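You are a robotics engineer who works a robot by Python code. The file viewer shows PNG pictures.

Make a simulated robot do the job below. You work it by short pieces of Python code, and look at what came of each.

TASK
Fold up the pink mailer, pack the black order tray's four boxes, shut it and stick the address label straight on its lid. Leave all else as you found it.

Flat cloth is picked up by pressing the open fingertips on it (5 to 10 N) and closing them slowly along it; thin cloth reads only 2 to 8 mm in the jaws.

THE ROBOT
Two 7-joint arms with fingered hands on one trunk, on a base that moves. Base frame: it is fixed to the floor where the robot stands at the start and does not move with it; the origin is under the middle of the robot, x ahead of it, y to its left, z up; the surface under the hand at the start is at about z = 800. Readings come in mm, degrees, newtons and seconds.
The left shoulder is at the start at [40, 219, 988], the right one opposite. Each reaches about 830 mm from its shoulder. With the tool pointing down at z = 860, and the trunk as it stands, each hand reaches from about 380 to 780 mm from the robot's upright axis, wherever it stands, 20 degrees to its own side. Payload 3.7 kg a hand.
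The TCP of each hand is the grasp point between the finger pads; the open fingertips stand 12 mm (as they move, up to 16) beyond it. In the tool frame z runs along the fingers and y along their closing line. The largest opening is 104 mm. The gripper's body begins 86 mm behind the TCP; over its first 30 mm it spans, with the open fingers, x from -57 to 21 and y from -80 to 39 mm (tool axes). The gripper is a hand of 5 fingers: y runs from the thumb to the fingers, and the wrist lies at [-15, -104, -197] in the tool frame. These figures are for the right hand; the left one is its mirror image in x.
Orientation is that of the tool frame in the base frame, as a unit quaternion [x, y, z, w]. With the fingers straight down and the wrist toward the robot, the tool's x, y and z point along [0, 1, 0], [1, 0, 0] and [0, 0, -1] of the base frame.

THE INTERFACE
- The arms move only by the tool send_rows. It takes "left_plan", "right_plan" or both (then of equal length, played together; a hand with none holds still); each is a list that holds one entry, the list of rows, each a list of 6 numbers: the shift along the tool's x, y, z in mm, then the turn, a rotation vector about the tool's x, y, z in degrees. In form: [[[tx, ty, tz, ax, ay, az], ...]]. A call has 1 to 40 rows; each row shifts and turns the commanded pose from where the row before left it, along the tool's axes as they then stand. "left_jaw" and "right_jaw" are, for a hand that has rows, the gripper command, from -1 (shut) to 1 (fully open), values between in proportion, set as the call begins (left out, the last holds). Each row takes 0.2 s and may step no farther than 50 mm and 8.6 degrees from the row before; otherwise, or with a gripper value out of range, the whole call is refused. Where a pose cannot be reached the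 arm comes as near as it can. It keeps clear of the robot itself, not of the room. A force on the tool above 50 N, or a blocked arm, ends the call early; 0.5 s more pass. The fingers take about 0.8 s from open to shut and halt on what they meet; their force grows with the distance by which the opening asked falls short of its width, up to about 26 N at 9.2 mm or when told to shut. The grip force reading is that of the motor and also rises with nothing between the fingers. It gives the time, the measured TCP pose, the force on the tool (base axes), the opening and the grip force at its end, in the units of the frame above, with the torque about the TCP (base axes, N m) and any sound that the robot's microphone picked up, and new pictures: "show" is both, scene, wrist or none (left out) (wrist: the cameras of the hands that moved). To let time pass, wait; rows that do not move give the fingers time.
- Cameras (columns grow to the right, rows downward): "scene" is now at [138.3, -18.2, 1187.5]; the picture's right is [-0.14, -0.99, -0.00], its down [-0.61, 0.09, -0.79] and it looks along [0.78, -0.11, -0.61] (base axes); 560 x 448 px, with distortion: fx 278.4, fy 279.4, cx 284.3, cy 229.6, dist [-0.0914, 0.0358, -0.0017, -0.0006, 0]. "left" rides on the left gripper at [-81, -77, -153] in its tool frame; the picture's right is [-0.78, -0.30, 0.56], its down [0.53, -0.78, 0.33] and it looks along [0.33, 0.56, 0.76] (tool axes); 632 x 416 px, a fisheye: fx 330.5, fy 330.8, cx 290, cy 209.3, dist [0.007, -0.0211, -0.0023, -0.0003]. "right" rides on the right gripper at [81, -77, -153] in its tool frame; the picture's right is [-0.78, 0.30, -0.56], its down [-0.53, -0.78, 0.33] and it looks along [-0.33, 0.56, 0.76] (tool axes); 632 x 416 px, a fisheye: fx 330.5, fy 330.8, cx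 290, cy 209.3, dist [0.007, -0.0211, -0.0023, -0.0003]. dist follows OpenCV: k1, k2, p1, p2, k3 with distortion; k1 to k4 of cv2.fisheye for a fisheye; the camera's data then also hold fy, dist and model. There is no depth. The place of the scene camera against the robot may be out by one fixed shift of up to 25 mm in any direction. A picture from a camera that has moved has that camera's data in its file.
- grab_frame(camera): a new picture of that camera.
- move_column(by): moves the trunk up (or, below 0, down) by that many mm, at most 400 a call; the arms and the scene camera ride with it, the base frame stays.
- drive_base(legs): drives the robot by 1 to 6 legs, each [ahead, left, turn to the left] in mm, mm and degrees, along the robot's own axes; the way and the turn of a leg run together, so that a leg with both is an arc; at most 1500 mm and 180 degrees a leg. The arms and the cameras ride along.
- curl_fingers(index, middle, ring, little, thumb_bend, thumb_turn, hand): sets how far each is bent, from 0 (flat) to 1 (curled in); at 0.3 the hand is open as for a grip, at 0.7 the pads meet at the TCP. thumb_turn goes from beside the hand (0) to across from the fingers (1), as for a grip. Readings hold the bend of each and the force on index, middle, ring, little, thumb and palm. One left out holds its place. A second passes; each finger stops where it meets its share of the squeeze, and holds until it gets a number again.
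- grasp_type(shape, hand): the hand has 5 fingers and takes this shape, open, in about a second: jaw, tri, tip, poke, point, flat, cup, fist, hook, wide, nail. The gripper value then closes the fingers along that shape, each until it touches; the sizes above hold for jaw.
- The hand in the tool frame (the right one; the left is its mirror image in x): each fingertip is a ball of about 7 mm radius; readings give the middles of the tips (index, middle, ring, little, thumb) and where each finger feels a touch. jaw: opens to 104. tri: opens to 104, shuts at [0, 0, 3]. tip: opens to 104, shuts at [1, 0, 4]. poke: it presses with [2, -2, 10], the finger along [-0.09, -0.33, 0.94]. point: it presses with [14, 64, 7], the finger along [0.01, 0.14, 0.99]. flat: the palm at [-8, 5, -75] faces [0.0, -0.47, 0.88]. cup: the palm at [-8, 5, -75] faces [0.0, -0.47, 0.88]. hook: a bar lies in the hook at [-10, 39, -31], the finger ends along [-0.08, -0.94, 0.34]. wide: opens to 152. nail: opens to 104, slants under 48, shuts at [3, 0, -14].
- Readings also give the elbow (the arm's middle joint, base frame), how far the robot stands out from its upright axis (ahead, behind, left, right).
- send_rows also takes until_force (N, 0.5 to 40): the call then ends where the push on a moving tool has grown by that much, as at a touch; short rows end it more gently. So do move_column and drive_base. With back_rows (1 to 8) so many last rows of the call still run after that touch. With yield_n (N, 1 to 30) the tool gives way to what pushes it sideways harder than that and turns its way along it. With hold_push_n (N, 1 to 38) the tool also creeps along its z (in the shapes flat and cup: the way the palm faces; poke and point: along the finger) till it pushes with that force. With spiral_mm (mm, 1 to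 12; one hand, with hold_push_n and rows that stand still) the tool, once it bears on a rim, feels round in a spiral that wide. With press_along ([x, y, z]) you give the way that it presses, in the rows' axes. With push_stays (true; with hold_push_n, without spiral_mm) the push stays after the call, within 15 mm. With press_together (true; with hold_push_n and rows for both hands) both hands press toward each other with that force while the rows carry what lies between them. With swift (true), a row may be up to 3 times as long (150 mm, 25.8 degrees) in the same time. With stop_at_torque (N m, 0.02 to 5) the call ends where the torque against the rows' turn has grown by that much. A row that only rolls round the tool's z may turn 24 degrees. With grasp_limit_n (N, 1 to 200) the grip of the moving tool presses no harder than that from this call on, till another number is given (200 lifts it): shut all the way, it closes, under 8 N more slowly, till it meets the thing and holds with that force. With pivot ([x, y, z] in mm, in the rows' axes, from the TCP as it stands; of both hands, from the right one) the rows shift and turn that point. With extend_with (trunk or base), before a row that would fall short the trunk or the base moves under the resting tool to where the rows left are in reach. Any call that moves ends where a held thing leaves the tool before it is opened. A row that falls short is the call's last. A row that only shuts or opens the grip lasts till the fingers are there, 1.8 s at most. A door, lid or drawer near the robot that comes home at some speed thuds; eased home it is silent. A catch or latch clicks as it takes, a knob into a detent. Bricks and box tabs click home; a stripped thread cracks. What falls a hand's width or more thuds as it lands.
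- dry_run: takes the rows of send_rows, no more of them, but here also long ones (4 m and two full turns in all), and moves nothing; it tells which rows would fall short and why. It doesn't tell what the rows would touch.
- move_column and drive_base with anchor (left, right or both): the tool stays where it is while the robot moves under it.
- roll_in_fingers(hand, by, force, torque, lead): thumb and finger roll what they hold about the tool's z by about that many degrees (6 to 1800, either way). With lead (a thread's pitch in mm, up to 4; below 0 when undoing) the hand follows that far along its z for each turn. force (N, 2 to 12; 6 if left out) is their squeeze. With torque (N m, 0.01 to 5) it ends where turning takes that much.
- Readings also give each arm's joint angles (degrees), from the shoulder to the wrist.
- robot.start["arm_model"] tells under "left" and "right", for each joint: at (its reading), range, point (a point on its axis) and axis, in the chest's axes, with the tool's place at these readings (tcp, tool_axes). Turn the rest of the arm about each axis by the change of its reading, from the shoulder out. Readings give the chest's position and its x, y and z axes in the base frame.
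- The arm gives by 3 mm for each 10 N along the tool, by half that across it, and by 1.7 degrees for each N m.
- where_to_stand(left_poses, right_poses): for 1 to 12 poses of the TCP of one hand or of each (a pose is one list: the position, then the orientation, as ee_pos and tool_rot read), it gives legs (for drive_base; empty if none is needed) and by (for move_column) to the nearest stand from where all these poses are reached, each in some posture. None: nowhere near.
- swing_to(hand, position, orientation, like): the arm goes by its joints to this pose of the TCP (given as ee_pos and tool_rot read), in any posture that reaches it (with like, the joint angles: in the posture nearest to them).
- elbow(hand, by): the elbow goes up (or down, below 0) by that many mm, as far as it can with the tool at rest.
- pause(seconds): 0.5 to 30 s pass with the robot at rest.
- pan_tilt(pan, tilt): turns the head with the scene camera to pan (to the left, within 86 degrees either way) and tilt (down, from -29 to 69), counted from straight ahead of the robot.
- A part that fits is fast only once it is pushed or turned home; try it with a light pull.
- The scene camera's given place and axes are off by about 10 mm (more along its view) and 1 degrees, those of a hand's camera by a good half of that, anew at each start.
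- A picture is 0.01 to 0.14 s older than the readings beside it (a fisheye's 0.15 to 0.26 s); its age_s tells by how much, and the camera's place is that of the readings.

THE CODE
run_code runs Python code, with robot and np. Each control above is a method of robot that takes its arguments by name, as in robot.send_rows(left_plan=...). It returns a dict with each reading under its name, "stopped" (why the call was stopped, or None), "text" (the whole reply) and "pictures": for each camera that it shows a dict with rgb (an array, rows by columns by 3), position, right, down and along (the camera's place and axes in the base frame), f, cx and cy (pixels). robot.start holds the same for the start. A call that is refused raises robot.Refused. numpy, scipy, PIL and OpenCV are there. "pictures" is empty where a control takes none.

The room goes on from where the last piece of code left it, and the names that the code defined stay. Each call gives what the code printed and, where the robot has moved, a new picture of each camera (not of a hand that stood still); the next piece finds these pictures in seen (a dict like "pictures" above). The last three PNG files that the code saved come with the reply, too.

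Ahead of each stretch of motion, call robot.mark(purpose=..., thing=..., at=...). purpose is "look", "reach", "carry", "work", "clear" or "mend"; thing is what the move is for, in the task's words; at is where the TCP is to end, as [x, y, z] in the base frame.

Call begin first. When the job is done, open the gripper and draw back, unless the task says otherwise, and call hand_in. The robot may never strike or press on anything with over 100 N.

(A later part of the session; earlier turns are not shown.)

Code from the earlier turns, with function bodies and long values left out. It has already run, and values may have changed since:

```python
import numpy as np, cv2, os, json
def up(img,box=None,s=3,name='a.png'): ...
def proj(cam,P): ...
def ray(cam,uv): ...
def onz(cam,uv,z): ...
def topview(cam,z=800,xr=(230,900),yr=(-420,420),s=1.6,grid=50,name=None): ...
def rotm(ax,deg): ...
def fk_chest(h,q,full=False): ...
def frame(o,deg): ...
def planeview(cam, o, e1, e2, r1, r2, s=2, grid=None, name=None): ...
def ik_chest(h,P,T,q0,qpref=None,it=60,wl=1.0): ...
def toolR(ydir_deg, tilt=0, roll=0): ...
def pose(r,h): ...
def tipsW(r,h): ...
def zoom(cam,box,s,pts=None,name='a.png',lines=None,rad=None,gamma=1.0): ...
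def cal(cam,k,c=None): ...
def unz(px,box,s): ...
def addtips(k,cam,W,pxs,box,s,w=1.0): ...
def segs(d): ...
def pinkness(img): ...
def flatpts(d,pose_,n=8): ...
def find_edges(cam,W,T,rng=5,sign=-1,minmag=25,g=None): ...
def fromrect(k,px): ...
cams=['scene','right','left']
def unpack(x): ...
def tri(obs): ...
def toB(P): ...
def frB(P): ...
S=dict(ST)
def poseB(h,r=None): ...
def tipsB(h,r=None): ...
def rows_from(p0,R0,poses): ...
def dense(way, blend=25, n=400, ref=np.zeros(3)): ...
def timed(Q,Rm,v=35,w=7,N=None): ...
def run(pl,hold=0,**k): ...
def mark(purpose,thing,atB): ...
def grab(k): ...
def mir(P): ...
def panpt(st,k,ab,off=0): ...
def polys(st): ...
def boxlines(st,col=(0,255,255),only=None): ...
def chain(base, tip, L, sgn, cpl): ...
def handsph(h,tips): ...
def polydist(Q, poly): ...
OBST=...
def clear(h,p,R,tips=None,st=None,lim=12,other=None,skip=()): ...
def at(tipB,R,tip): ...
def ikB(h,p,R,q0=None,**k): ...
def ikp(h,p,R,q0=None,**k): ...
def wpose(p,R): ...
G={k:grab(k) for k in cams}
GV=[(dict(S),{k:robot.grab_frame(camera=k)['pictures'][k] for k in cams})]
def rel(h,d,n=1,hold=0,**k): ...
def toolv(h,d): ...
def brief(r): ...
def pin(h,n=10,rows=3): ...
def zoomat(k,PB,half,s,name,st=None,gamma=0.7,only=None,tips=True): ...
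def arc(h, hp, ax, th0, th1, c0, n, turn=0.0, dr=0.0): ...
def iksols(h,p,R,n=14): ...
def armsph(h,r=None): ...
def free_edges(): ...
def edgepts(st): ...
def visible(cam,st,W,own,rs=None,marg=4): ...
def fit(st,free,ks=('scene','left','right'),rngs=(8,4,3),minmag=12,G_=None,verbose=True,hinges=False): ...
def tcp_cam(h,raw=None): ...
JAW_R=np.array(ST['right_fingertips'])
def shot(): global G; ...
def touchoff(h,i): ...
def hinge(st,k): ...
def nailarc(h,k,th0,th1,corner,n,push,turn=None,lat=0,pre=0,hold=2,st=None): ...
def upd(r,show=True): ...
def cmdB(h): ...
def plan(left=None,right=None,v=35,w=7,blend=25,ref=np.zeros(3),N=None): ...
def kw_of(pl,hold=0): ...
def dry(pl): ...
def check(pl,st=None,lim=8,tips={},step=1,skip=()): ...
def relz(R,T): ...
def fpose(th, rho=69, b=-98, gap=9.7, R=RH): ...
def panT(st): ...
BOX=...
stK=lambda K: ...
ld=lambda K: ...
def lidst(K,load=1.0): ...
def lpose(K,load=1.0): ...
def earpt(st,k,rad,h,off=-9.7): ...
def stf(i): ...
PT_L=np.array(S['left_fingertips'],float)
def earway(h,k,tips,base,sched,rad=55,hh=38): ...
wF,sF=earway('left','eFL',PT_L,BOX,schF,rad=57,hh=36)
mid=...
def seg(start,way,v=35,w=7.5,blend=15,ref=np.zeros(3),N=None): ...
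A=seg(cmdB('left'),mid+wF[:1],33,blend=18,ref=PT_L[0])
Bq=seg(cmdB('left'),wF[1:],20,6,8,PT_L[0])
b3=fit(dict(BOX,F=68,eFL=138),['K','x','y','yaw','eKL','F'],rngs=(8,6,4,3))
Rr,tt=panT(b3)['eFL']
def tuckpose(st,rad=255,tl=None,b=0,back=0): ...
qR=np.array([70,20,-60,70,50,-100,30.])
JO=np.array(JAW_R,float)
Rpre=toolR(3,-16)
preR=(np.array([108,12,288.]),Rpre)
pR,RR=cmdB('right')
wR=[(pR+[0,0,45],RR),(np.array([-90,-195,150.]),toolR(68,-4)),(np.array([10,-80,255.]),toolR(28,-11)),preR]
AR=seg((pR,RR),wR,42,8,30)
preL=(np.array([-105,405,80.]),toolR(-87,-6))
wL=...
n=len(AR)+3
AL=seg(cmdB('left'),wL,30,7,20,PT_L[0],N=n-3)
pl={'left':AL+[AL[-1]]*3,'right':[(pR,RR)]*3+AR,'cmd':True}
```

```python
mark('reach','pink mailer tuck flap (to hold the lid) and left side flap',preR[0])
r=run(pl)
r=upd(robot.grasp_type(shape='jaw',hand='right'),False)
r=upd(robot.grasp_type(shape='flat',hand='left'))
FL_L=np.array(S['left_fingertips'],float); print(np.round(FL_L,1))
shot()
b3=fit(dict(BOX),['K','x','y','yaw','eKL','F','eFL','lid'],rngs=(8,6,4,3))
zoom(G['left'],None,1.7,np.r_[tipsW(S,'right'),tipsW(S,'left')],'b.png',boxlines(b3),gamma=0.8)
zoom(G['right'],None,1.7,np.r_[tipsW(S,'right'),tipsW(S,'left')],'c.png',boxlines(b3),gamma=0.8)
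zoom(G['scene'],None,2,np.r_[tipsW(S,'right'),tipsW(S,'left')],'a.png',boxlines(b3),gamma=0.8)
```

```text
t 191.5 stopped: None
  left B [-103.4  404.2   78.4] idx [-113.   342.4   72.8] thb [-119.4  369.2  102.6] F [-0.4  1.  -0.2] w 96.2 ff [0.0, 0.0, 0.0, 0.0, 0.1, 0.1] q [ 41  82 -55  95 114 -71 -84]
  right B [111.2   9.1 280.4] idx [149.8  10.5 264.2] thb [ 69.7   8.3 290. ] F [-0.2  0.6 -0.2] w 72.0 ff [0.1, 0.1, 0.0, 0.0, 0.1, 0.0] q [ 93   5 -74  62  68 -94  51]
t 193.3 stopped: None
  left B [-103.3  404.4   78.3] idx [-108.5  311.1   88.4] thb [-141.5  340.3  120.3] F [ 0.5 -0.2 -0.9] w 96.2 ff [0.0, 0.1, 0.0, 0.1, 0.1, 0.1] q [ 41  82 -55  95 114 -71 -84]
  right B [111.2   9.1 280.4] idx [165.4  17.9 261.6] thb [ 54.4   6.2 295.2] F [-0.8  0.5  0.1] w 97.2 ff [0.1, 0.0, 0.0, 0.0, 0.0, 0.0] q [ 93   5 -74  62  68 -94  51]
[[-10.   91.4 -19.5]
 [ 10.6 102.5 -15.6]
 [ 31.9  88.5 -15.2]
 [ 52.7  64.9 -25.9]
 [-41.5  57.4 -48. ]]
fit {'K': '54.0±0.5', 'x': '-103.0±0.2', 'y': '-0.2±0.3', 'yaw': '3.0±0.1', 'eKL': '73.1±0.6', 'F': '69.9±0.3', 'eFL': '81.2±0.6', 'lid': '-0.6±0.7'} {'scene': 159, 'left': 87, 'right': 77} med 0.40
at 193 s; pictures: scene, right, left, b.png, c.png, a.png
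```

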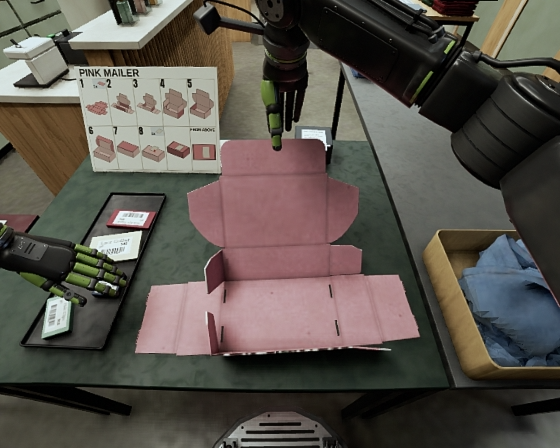

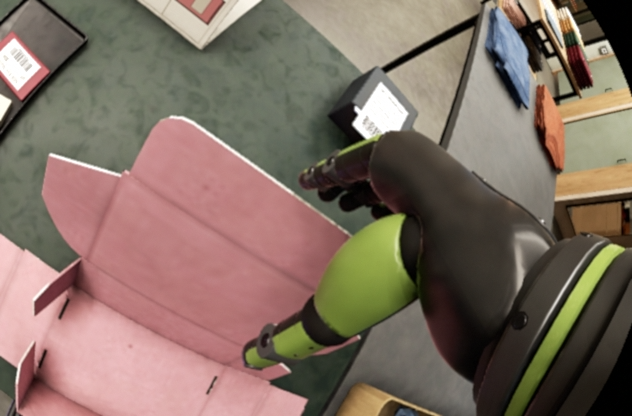

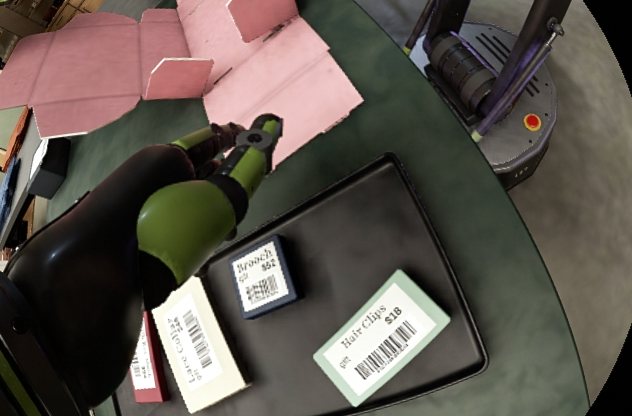

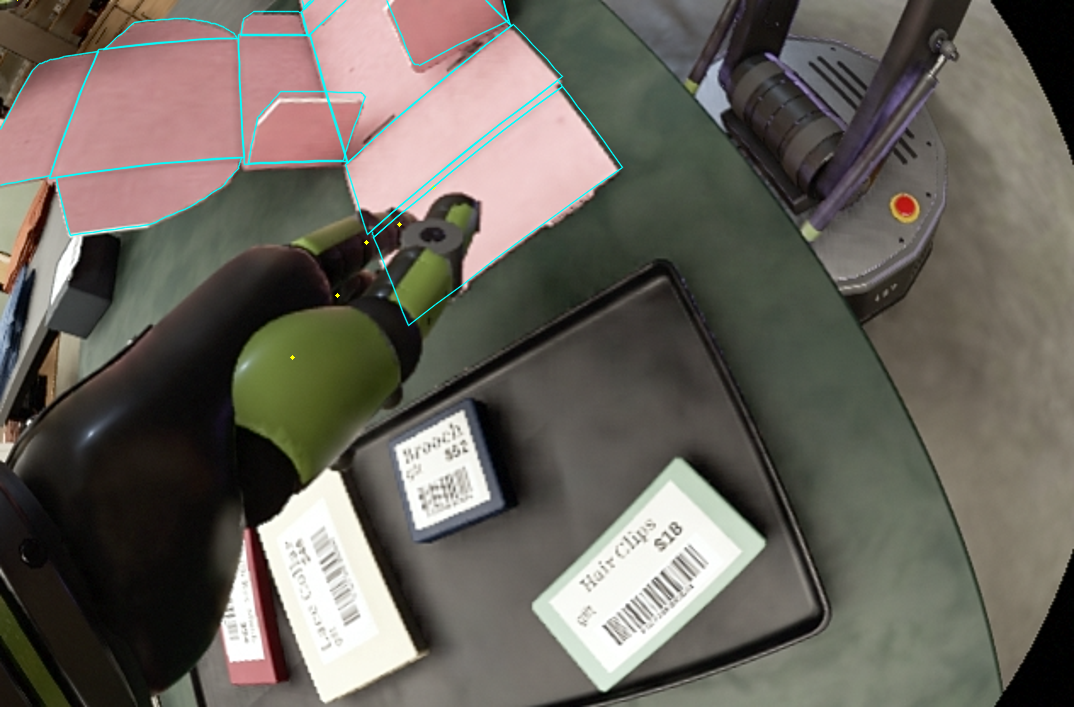

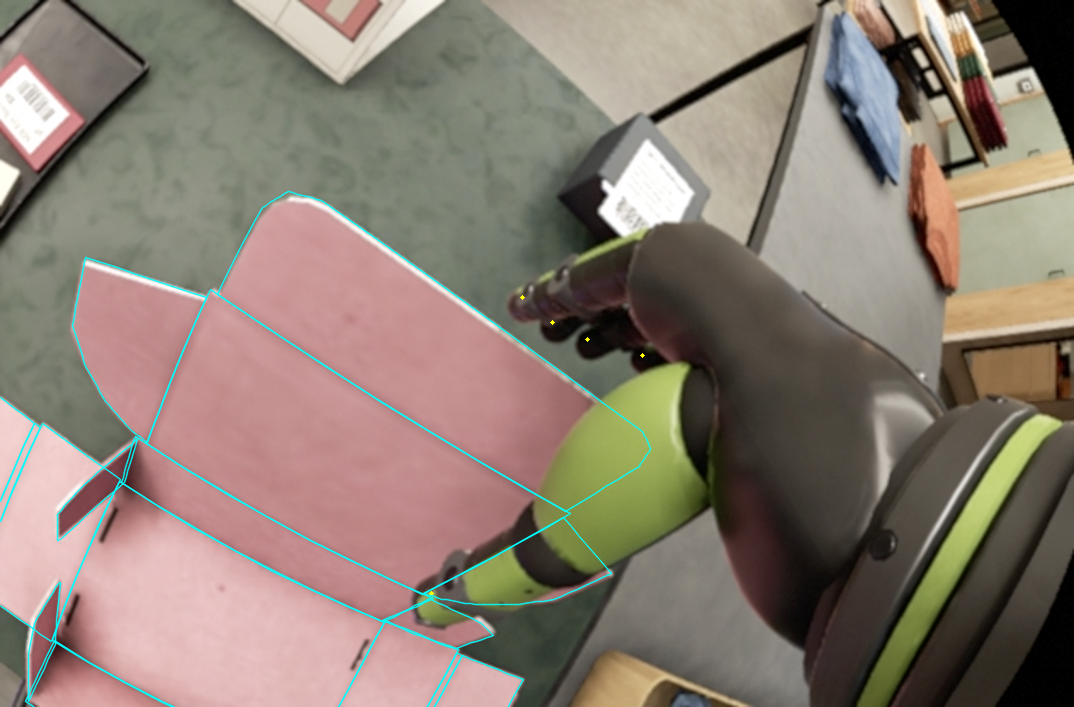

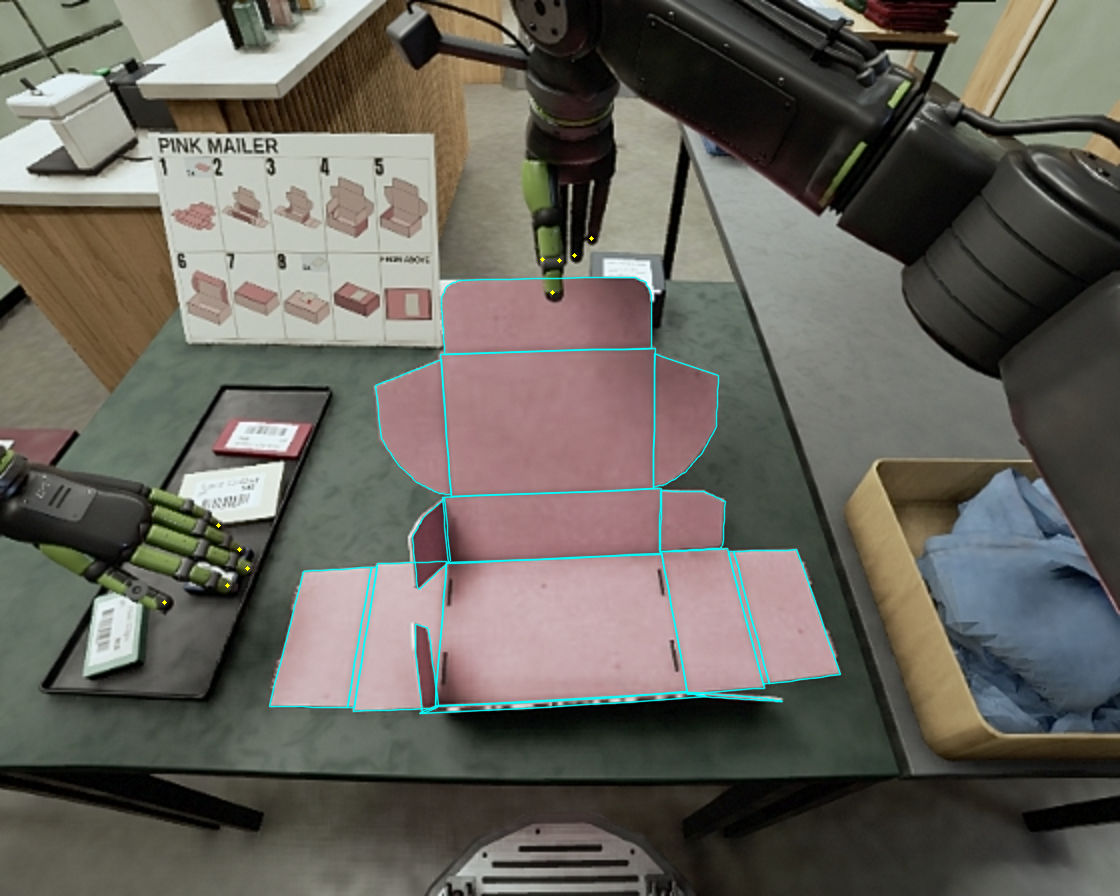

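```python
iTray=len(GV)-1; print('tray view',iTray)
BOX.update({k:b3[k] for k in ('x','y','yaw','K','F','eKL','eFL')})
g=tuckpose(BOX,tl=-20,rad=256)
w=[(np.array([128,13,252.]),toolR(3,-18)),g]
pl=plan(right=w,v=22); check(pl,BOX,lim=15); print(len(pl['right']),np.round(g[0],1))
mark('reach','pink mailer tuck flap (to hold the lid)',g[0])
r=run(pl)
r=upd(robot.send_rows(right_plan=[[[0]*6]],right_jaw=-1,grasp_limit_n=20))
shot()
b3=fit(dict(BOX),['K','x','y','yaw','lid','T'],rngs=(8,6,4,3))
zoom(G['right'],None,1.7,np.r_[tipsW(S,'right'),tipsW(S,'left')],'c.png',boxlines(b3),gamma=0.8)
print(np.round(S['right_fingertips'],1))
```

```text
tray view 44
near: {'r:T': (('m2', 8.2), 0)}
5 [127.9  15.  209.3]
t 195.5 stopped: None
  left B [-103.3  404.5   78.3] idx [-110.   305.7   93.8] thb [-141.2  341.2  119.2] F [ 1.3 -0.7 -0.3] w 0.0 ff [0.0, 0.0, 0.0, 0.1, 0.0, 0.1] q [ 41  82 -55  95 114 -71 -84]
  right B [127.1  12.1 211. ] idx [180.3  21.4 189.6] thb [ 71.1   8.6 228.5] F [ 0.9 -0.6 -0.1] w 97.2 ff [0.1, 0.0, 0.1, 0.1, 0.1, 0.0] q [ 87   2 -75  54  66 -88  46]
t 200.8 stopped: None
  > left_mean force: [-0.05, 0.04, -0.03]
  > right_mean force: [0.0, -0.02, -0.04]
  > right_touch: [-, -, -, [-41.9, 0.3, -12.7], -]
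  left B [-103.2  404.5   78.2] idx [-109.9  305.7   93.7] thb [-141.1  341.2  119.1] F [-0.9  0.6  0. ] w 0.0 ff [0.0, 0.1, 0.0, 0.0, 0.0, 0.0] q [ 41  82 -55  95 114 -71 -84]
  right B [127.3  12.2 210.6] idx [156.   20.5 197.3] thb [111.7  11.6 213.1] F [ 0.1 -0.1  0.5] w 16.4 ff [0.1, 0.0, 0.0, 0.4, 0.2, 0.1] q [ 87   2 -75  54  66 -88  46]
fit {'K': '56.4±0.5', 'x': '-103.2±0.2', 'y': '0.3±0.2', 'yaw': '3.0±0.1', 'lid': '-2.0±0.8', 'T': '0.6±0.9'} {'scene': 155, 'left': 73, 'right': 80} med 0.49
[[  6.7  31.9   2.8]
 [-11.    3.1   3.7]
 [-28.    4.4   0.4]
 [-41.6   6.  -11.8]
 [  0.3 -15.5   2.9]]
at 201 s; pictures: scene, right, left, c.png
```

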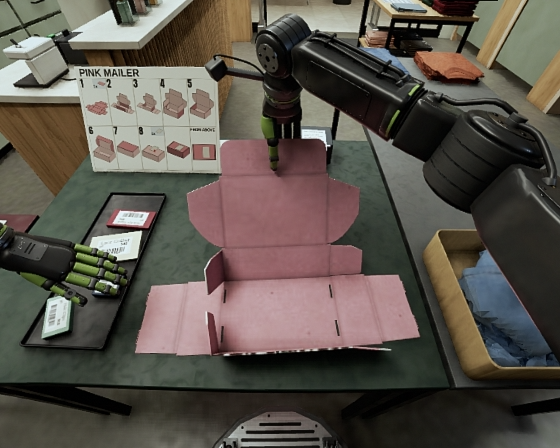

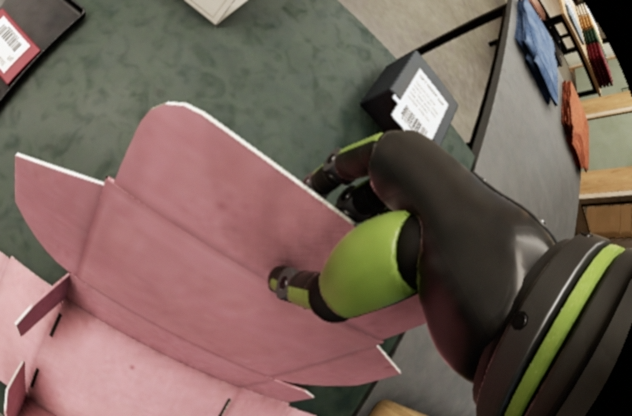

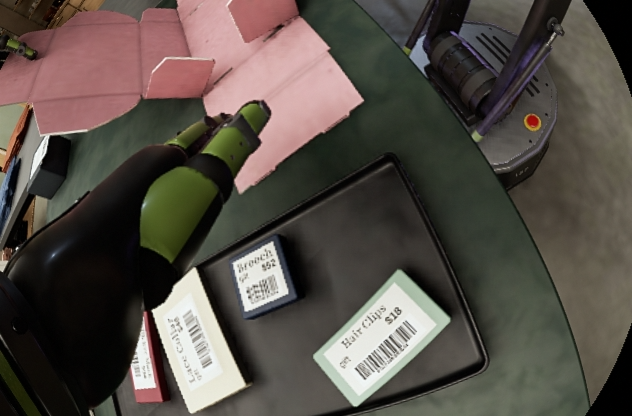

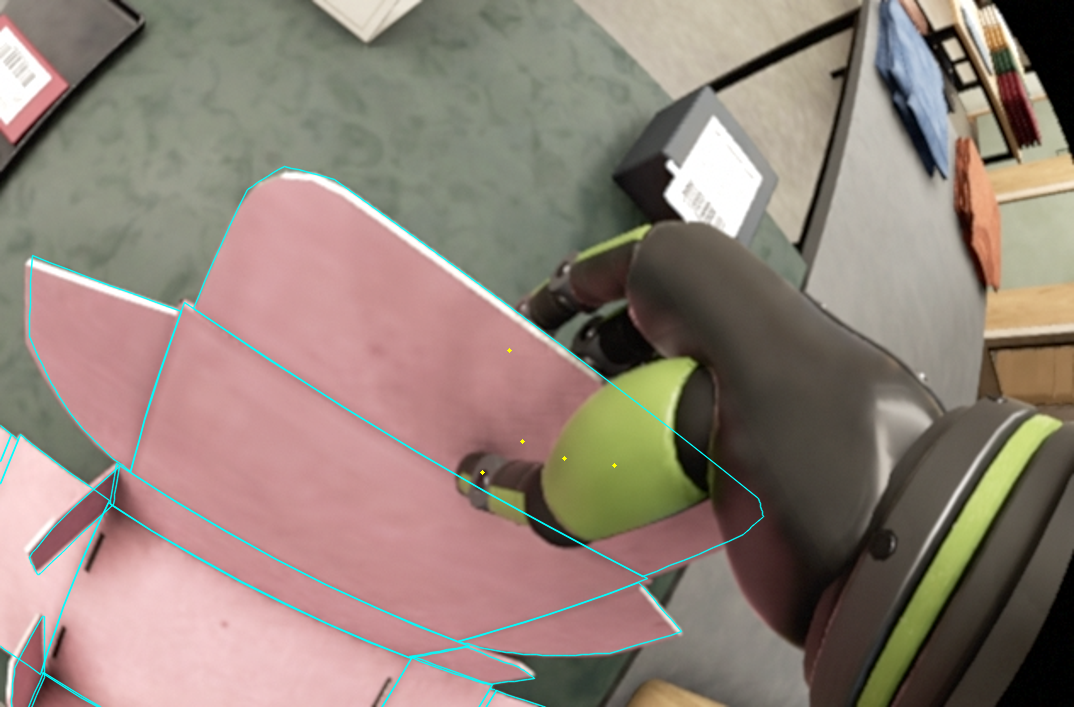

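```python
print(r['text'])
g_=robot.grab_frame(camera='right'); print([k for k in g_]); print(g_['text'][:600])
```

```text
clock: 200.8
left_ee_pos: [439.0, 324.5, 880.1]
left_tool_rot: [0.996, -0.079, 0.003, -0.051]
left_wrist_force: [-0.8, 0.8, 0.0]
left_mean force: [-0.05, 0.04, -0.03]
left_wrist_torque: [0.02, 0.0, 0.02]
left_grip_width: 0.0
left_finger_force: 0.1
left_shape: flat
left_bend: [0.0, 0.0, 0.0, 0.0, 0.32, 0.0]
left_finger forces: [0.0, 0.1, 0.0, 0.0, 0.0, 0.0]
left_fingertips: [[-11.8, 96.2, -25.4], [10.6, 106.4, -20.8], [32.4, 98.3, -24.5], [55.2, 75.0, -36.1], [-41.1, 56.8, -46.8]]
left_joint angles: [40.7, 81.6, -55.2, 94.7, 114.2, -70.8, -84.3]
left_elbow: [197.1, 501.0, 1164.2]
right_ee_pos: [582.8, -107.2, 1012.5]
right_tool_rot: [0.748, 0.641, -0.11, -0.13]
right_wrist_force: [0.1, -0.1, 0.5]
right_mean force: [0.0, -0.02, -0.04]
right_wrist_torque: [0.02, 0.03, -0.02]
right_grip_width: 16.4
right_finger_force: 0.0
right_shape: jaw
right_bend: [0.5, 0.71, 0.71, 0.71, 0.66, 1.0]
right_finger forces: [0.1, 0.0, 0.0, 0.4, 0.2, 0.1]
right_fingertips: [[6.7, 31.9, 2.8], [-11.0, 3.1, 3.7], [-28.0, 4.4, 0.4], [-41.6, 6.0, -11.8], [0.3, -15.5, 2.9]]
right_touch: [-, -, -, [-41.9, 0.3, -12.7], -]
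right_joint angles: [86.7, 2.1, -75.0, 53.6, 65.9, -87.7, 46.2]
right_elbow: [306.5, -282.0, 1186.4]
right joints allow a turn about the tool's z of: [40.0, -60.0]
trunk travel left (down, up): [-439.0, 32.0]
robot x, y, heading: [-4.1, -0.9, -12.3]
stands out: [662.0, 316.0, 592.0, 284.0]
chest position: [3.5, 3.0, 1200.9]
chest axes: [[0.9781, -0.208, -0.0025], [0.208, 0.9781, -0.0023], [0.0029, 0.0017, 1.0]]
head pan, tilt: [0.1, 50.1]
['stopped', 'text', 'taken', 'pictures']
taken
at 201 s; pictures: none, as the robot has not moved
```

```python
FL_L=np.array(S['left_fingertips'],float)
r=upd(robot.send_rows(right_plan=[[[0]*6]],right_jaw=-1,grasp_limit_n=200))
print(S['right_bend'],np.round(S['right_fingertips'],1))
```

```text
t 201.5 stopped: None
  > left_mean force: [0.18, 0.05, 0.03]
  > right_mean force: [-0.03, 0.2, 0.18]
  left B [-103.2  404.5   78.3] idx [-109.9  305.7   93.8] thb [-141.1  341.2  119.2] F [-0.3  0.   0. ] w 0.0 ff [0.0, 0.0, 0.0, 0.0, 0.0, 0.0] q [ 41  82 -55  95 114 -71 -84]
  right B [127.2  12.1 210.6] idx [145.4  18.7 199.7] thb [111.6  11.5 213.1] F [ 0.2 -0.1 -0.8] w 10.5 ff [0.0, 0.1, 0.1, 0.3, 0.2, 0.0] q [ 87   2 -75  54  66 -88  46]
[0.59, 0.71, 0.71, 0.71, 0.66, 1.0] [[  5.6  21.1   4.1]
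 [-11.    3.1   3.7]
 [-28.    4.4   0.4]
 [-41.6   6.  -11.8]
 [  0.3 -15.5   2.9]]
at 202 s; pictures: scene, right
```

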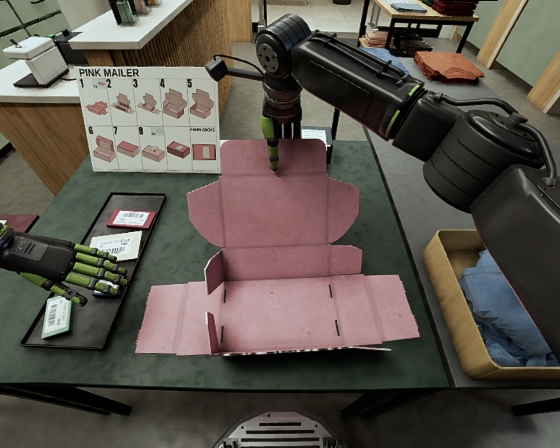

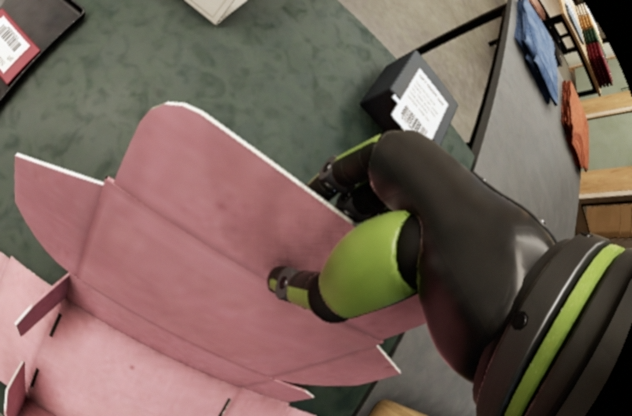

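```python
def tuckpose(st,rad=256,tl=None,b=0,back=0,tp=(-3,-4,3.5)):
    ang=st['K']+st['lid']-st.get('pitch',0)
    c=panpt(st,'T',(79.2+rad+back,b),-1.35)
    R=toolR(st['yaw'],ang-90 if tl is None else tl)
    return at(c,R,tp)
g=tuckpose(dict(BOX,K=60),tl=-20,b=-2); print(np.round(g[0],1))
pl=plan(right=[g],v=9)
mark('work','pink mailer lid (raise it)',g[0])
r=run(pl,hold=1)
print(S['right_bend'],np.round(S['right_fingertips'],1))
```

```text
[109.3  12.1 222.5]
t 203.0 stopped: None
  > right_touch: [[5.2, -0.3, 2.2], [-9.2, -0.9, 4.3], [-27.2, -1.1, -0.8], [-42.1, -0.9, -14.4], [0.1, -4.6, 2.3]]
  left B [-103.3  404.6   78.3] idx [-110.   305.8   93.8] thb [-141.1  341.3  119.2] F [ 0.2 -1.   0.3] w 0.0 ff [0.0, 0.0, 0.1, 0.1, 0.1, 0.0] q [ 41  82 -55  95 114 -71 -84]
  right B [110.1  13.6 221.3] idx [112.3  19.2 216.9] thb [102.1  13.5 221.9] F [-0.   0.1  0.1] w 0.2 ff [10.9, 9.3, 2.3, 0.7, 23.2, 0.1] q [ 87   4 -74  60  67 -91  50]
[0.71, 0.71, 0.71, 0.72, 0.68, 1.0] [[  5.5   3.9   3.3]
 [ -9.7   2.4   3.7]
 [-27.7   3.3  -0.1]
 [-41.3   4.  -12.9]
 [  0.4  -7.7   2.2]]
at 203 s; pictures: scene, right
```

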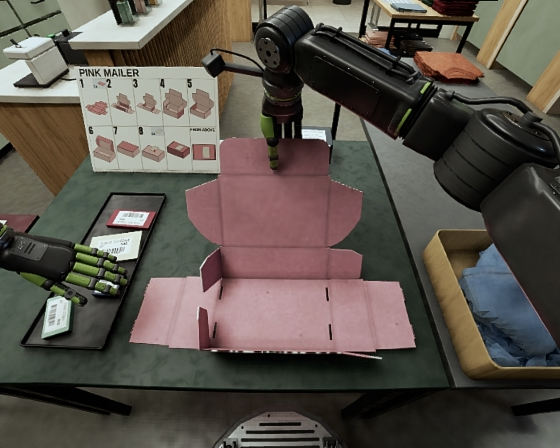

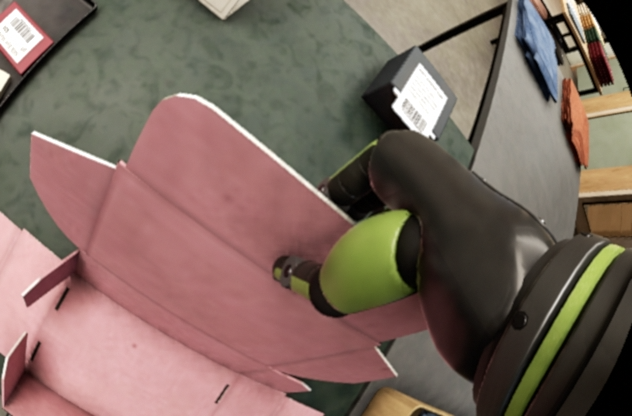

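```python
shot()
b3=fit(dict(BOX,K=60,yaw=-2,y=-5),['K','x','y','yaw','lid','T','roll'],rngs=(12,8,6,4,3))
b3=fit(b3,['K','x','y','yaw','lid','T','roll','pitch','F','eKL','eFL'],rngs=(4,3))
zoom(G['right'],None,1.7,np.r_[tipsW(S,'right'),tipsW(S,'left')],'c.png',boxlines(b3),gamma=0.8)
zoom(G['left'],None,1.7,np.r_[tipsW(S,'right'),tipsW(S,'left')],'b.png',boxlines(b3),gamma=0.8)
zoom(G['scene'],(0,100,460,400),2.4,np.r_[tipsW(S,'right'),tipsW(S,'left')],'a.png',boxlines(b3),gamma=0.8)
Rr,tt=panT(b3)['T']; print('tips local',np.round((tipsB('right')-tt)@Rr,1))
```

```text
fit {'K': '59.0±0.5', 'x': '-103.3±0.2', 'y': '12.5±0.3', 'yaw': '-1.0±0.1', 'lid': '1.0±0.9', 'T': '-1.3±1.1', 'roll': '-0.3±0.1'} {'scene': 160, 'left': 68, 'right': 73} med 0.62
fit {'K': '58.6±0.6', 'x': '-103.7±0.4', 'y': '12.0±0.3', 'yaw': '-1.0±0.1', 'lid': '1.7±0.9', 'T': '-1.2±1.0', 'roll': '-0.4±0.1', 'pitch': '0.1±0.1', 'F': '69.6±0.3', 'eKL': '72.5±0.8', 'eFL': '81.0±0.8'} {'scene': 161, 'left': 64, 'right': 74} med 0.60
tips local [[335.6   9.5  -8.6]
 [335.4  -5.7  -8.2]
 [339.8 -23.6  -9.6]
 [352.9 -36.9  -8.8]
 [334.7   3.7   2.6]]
at 203 s; pictures: c.png, b.png, a.png
```

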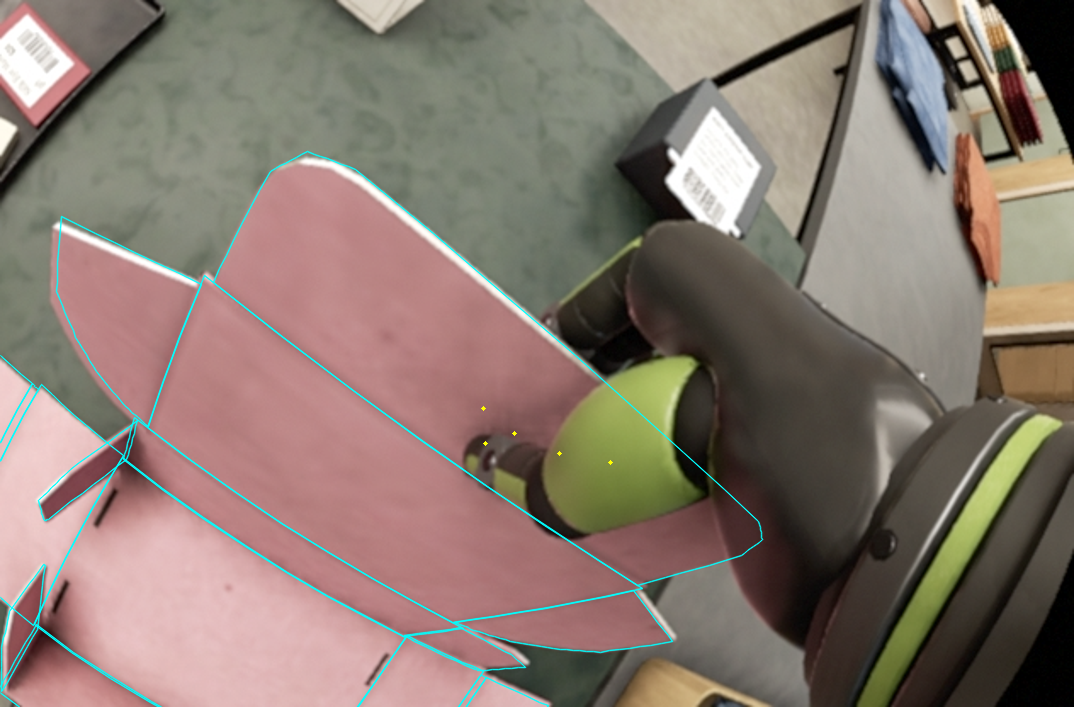

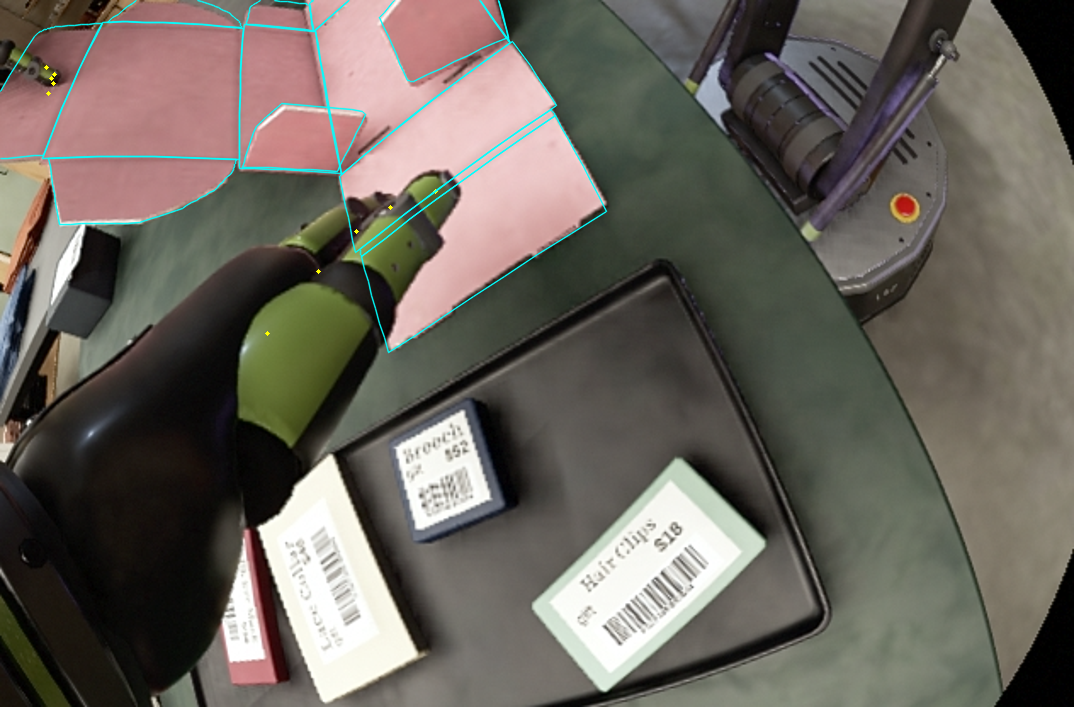

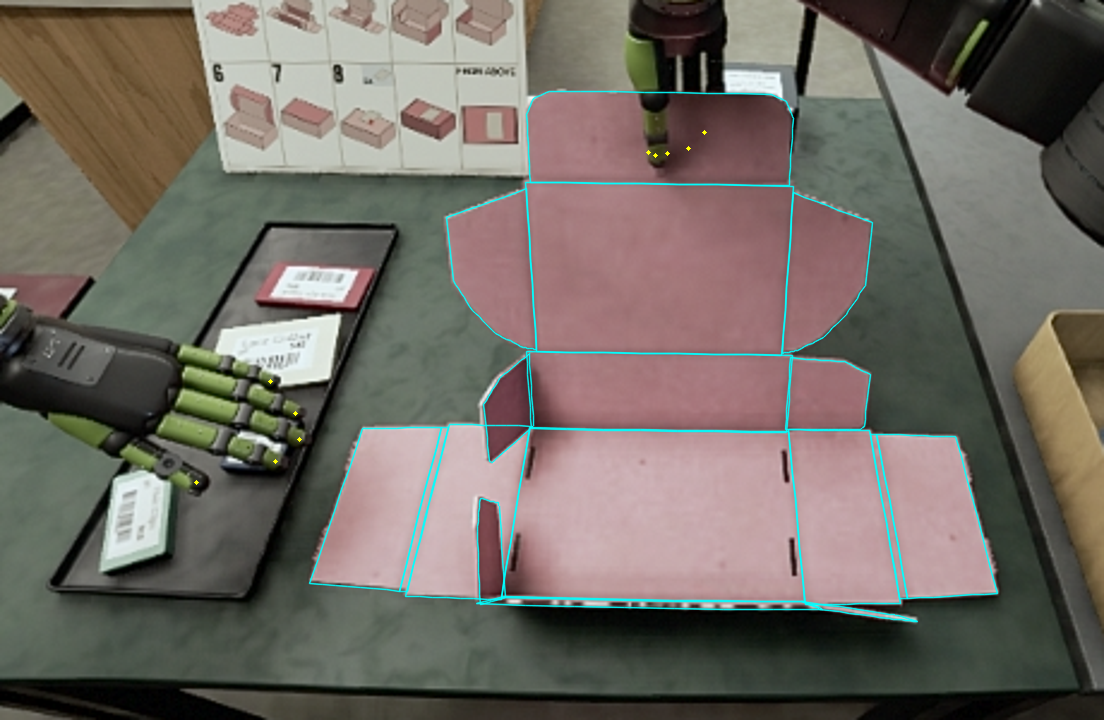

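```python
BOX.update({k:b3[k] for k in ('x','y','yaw','K','F','eKL','eFL')}); BOX.update(lid=0.5,T=0,pv=-79.2)
TP=np.array([-3,-2,3.3]); pR,RR=poseB('right'); Rr,tt=panT(BOX)['T']; GP=Rr.T@(pR+RR@TP-tt); RG0=RR.copy(); print(np.round(GP,1))
def lidhold(st,tl):
    Rr,tt=panT(st)['T']; ax=rotm([0,0,1],st['yaw'])@np.array([0,1.,0])
    return at(Rr@GP+tt,rotm(ax,-(tl+20))@RG0,TP)
sts=[dict(BOX,K=k,pitch=p_) for k,p_ in ((60,-5),(60,-10),(60,-15),(60,-21))]
wR=[lidhold(s_,tl) for s_,tl in zip(sts,(-19,-17,-14,-10))]
UP=sts[-1]
RLf=toolR(-91,-12); mid_pre=np.r_[panpt(UP,'iL',(22,306))[:2],24]
preS=at(mid_pre,RLf,FL_L[1]); print(np.round(mid_pre),np.round(preS[0]),[np.round(w[0]) for w in wR])
pl=plan(left=[preS],right=wR,v=22); print(len(pl['left']))
n=len(pl['left'])
check(pl,lambda i:dict(BOX,K=60,pitch=-21*(i+1)/n),lim=15,skip=())
print(clear('left',*at(np.r_[panpt(UP,'iL',(22,266))[:2],7],RLf,FL_L[1]),st=UP,lim=20))
dry(pl)
```

```text
[ 3.354e+02  2.100e+00 -3.000e-01]
[-84. 318.  24.] [-93. 426.  26.] [array([ 84.,  14., 248.]), array([ 61.,  14., 271.]), array([ 37.,  15., 291.]), array([  5.,  15., 312.])]
8
near: {'l:iL': (('m2', 11.9), 6), 'l:tray': (('i2', 4.7), 7), 'r:lid': (('t2', 13.0), 1), 'r:T': (('t2', -8.0), 0)}
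{'iL': ('i1', -7.3), 'table': ('m2', 1.6), 'tray': ('t2', 17.6)}
dry: every row is in reach []
at 203 s; pictures: scene
```

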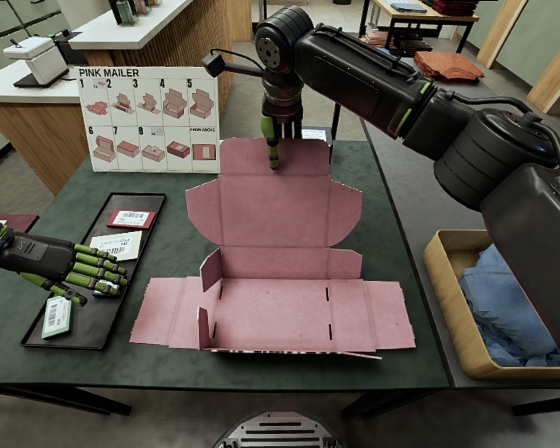

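```python
Gt={k:cal(GV[iTray][1][k],k) for k in cams}
zoom(Gt['left'],(130,130,510,416),2.8,None,'b.png',gamma=0.6)
zoom(Gt['scene'],(10,180,180,360),6,None,'a.png',gamma=0.6)
```

```text
at 203 s; pictures: b.png, a.png
```

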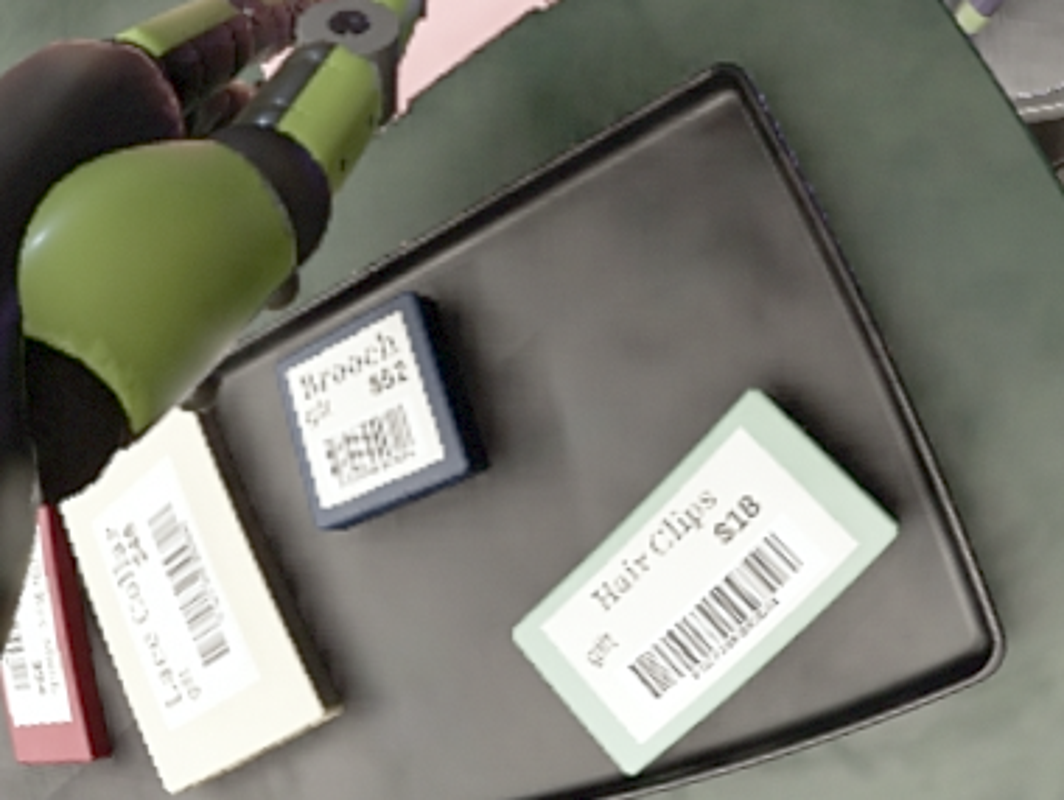

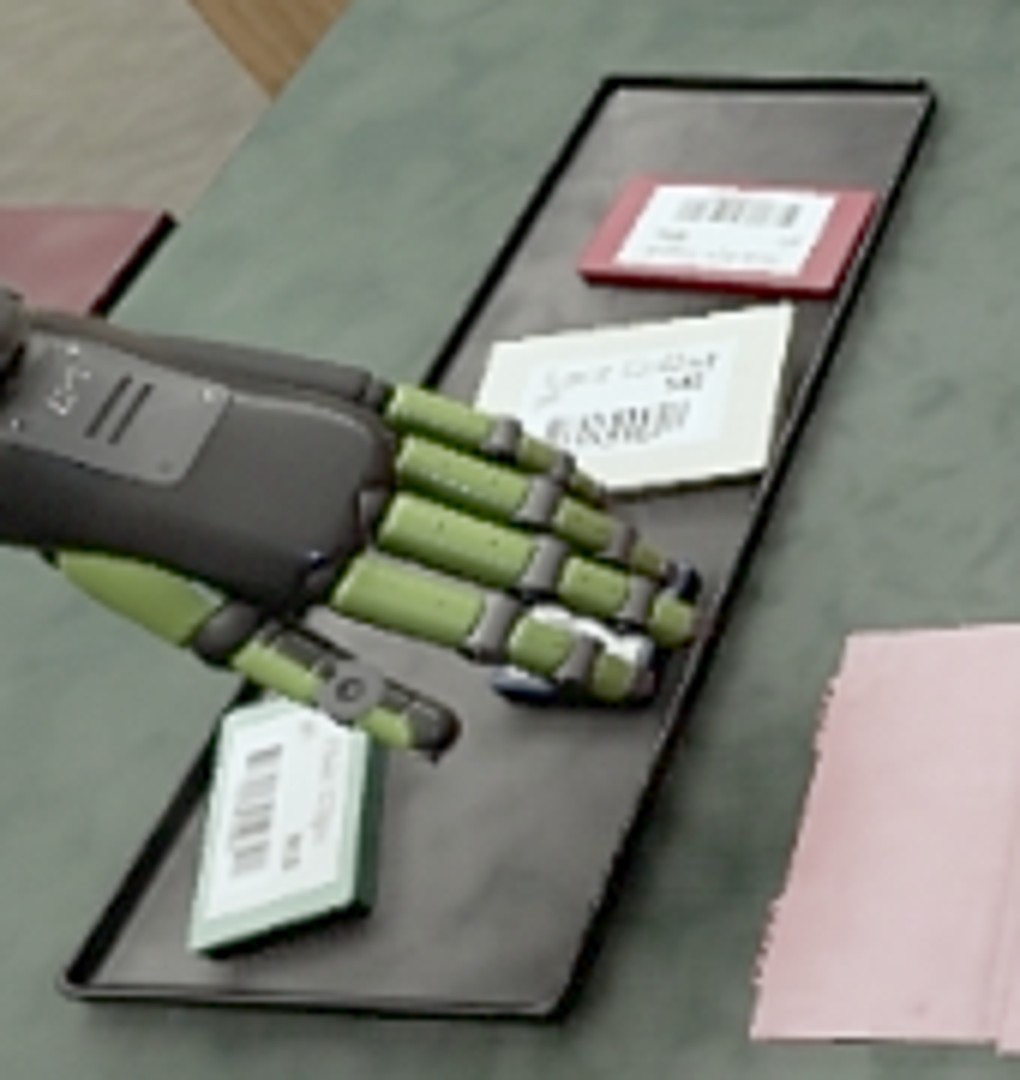

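```python
bl=(130,130,510,416); bs=(10,180,180,360)
def T2(pl_,ps): 
    P,e=tri([(Gt['left'],unz(pl_,bl,2.8)),(Gt['scene'],unz(ps,bs,6))]); return np.round(toB(P),1),e
print('tray near right',T2((725,62),(553,1012)),'near left',T2((1002,665),(58,990)))
print('green',T2((752,390),(356,903)),T2((899,528),(190,950)),T2((632,772),(220,715)))
print('cream near-left', T2((172,793),(493,342)))
```

```text
tray near right (array([-185.9,  342.7,    7.9]), [2.3, 1.1]) near left (array([-181.5,  512.5,    3.7]), [1.5, 0.7])
green (array([-152.8,  424. ,    9. ]), [2.0, 0.8]) (array([-171.1,  469.8,   11.6]), [0.8, 0.3]) (array([-89.6, 501.4,  15.9]), [0.9, 0.3])
cream near-left (array([ 84.3, 477.9,  11.5]), [0.2, 0.1])
at 203 s; pictures: none, as the robot has not moved
```

```python
OBST['tray']=((-190,338,-5),(265,515,11)); OBST['items']=((-175,360,-5),(205,505,20))
RLf=toolR(-91,3); mid_pre=np.r_[panpt(UP,'iL',(25,305))[:2],22]
preS=at(mid_pre,RLf,FL_L[1])
pl=plan(left=[preS],right=wR,v=22); n=len(pl['left'])
check(pl,lambda i:dict(BOX,K=60,pitch=-21*(i+1)/n),lim=15,skip=())
print(clear('left',*at(np.r_[panpt(UP,'iL',(25,266))[:2],7],RLf,FL_L[1]),st=UP,lim=20))
mark('work','pink mailer (lift its back edge so the left side flap comes off the table)',wR[-1][0])
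r=run(pl,hold=1)
shot()
b3=fit(dict(UP),['K','x','y','yaw','pitch','roll','oL'],rngs=(8,6,4,3))
zoom(G['left'],None,1.7,np.r_[tipsW(S,'right'),tipsW(S,'left')],'b.png',boxlines(b3),gamma=0.8)
zoom(G['scene'],(0,100,460,400),2.4,np.r_[tipsW(S,'right'),tipsW(S,'left')],'a.png',boxlines(b3),gamma=0.8)
print([np.round(panpt(b3,'iL',(a_,285),-2.7),1) for a_ in (0,25,50)])
```

```text
near: {'l:iL': (('m2', 10.5), 5), 'l:tray': (('i2', 11.4), 7), 'l:items': (('l2', 12.7), 7), 'r:lid': (('t2', 13.0), 1), 'r:T': (('t2', -8.0), 0)}
{'iL': ('i1', 0.3), 'table': ('m2', 1.6), 'tray': ('t2', 14.2), 'items': ('t1', 12.7)}
t 205.2 stopped: None
  > right_touch: [[6.2, 0.4, 3.2], [-9.4, -1.5, 4.3], [-26.8, -4.5, -0.9], -, [1.3, -3.7, 1.6]]
  left B [-89.9 422.4  -5. ] idx [-103.5  327.9   25.3] thb [-131.9  368.9   44.8] F [-0.4  0.7  0.4] w 0.0 ff [0.0, 0.0, 0.1, 0.0, 0.0, 0.0] q [  39   70  -60   71  123  -74 -107]
  right B [  3.2  14.7 312.5] idx [  6.2  20.3 308.5] thb [ -6.3  15.3 312.3] F [ 0.7  0.8 -1.2] w 0.2 ff [13.2, 8.1, 0.4, 0.0, 21.7, 0.0] q [  97   14  -75   96   71 -101   75]
fit {'K': '61.0±0.1', 'x': '-102.8±0.2', 'y': '19.4±0.3', 'yaw': '-5.8±0.1', 'pitch': '-21.0±0.1', 'roll': '-1.1±0.1', 'oL': '1.6±0.4'} {'scene': 143, 'left': 43, 'right': 89} med 0.45
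[array([-78.9, 303.5,  25.1]), array([-55.7, 301.1,  34. ]), array([-32.5, 298.7,  43. ])]
at 205 s; pictures: scene, right, left, b.png, a.png
```

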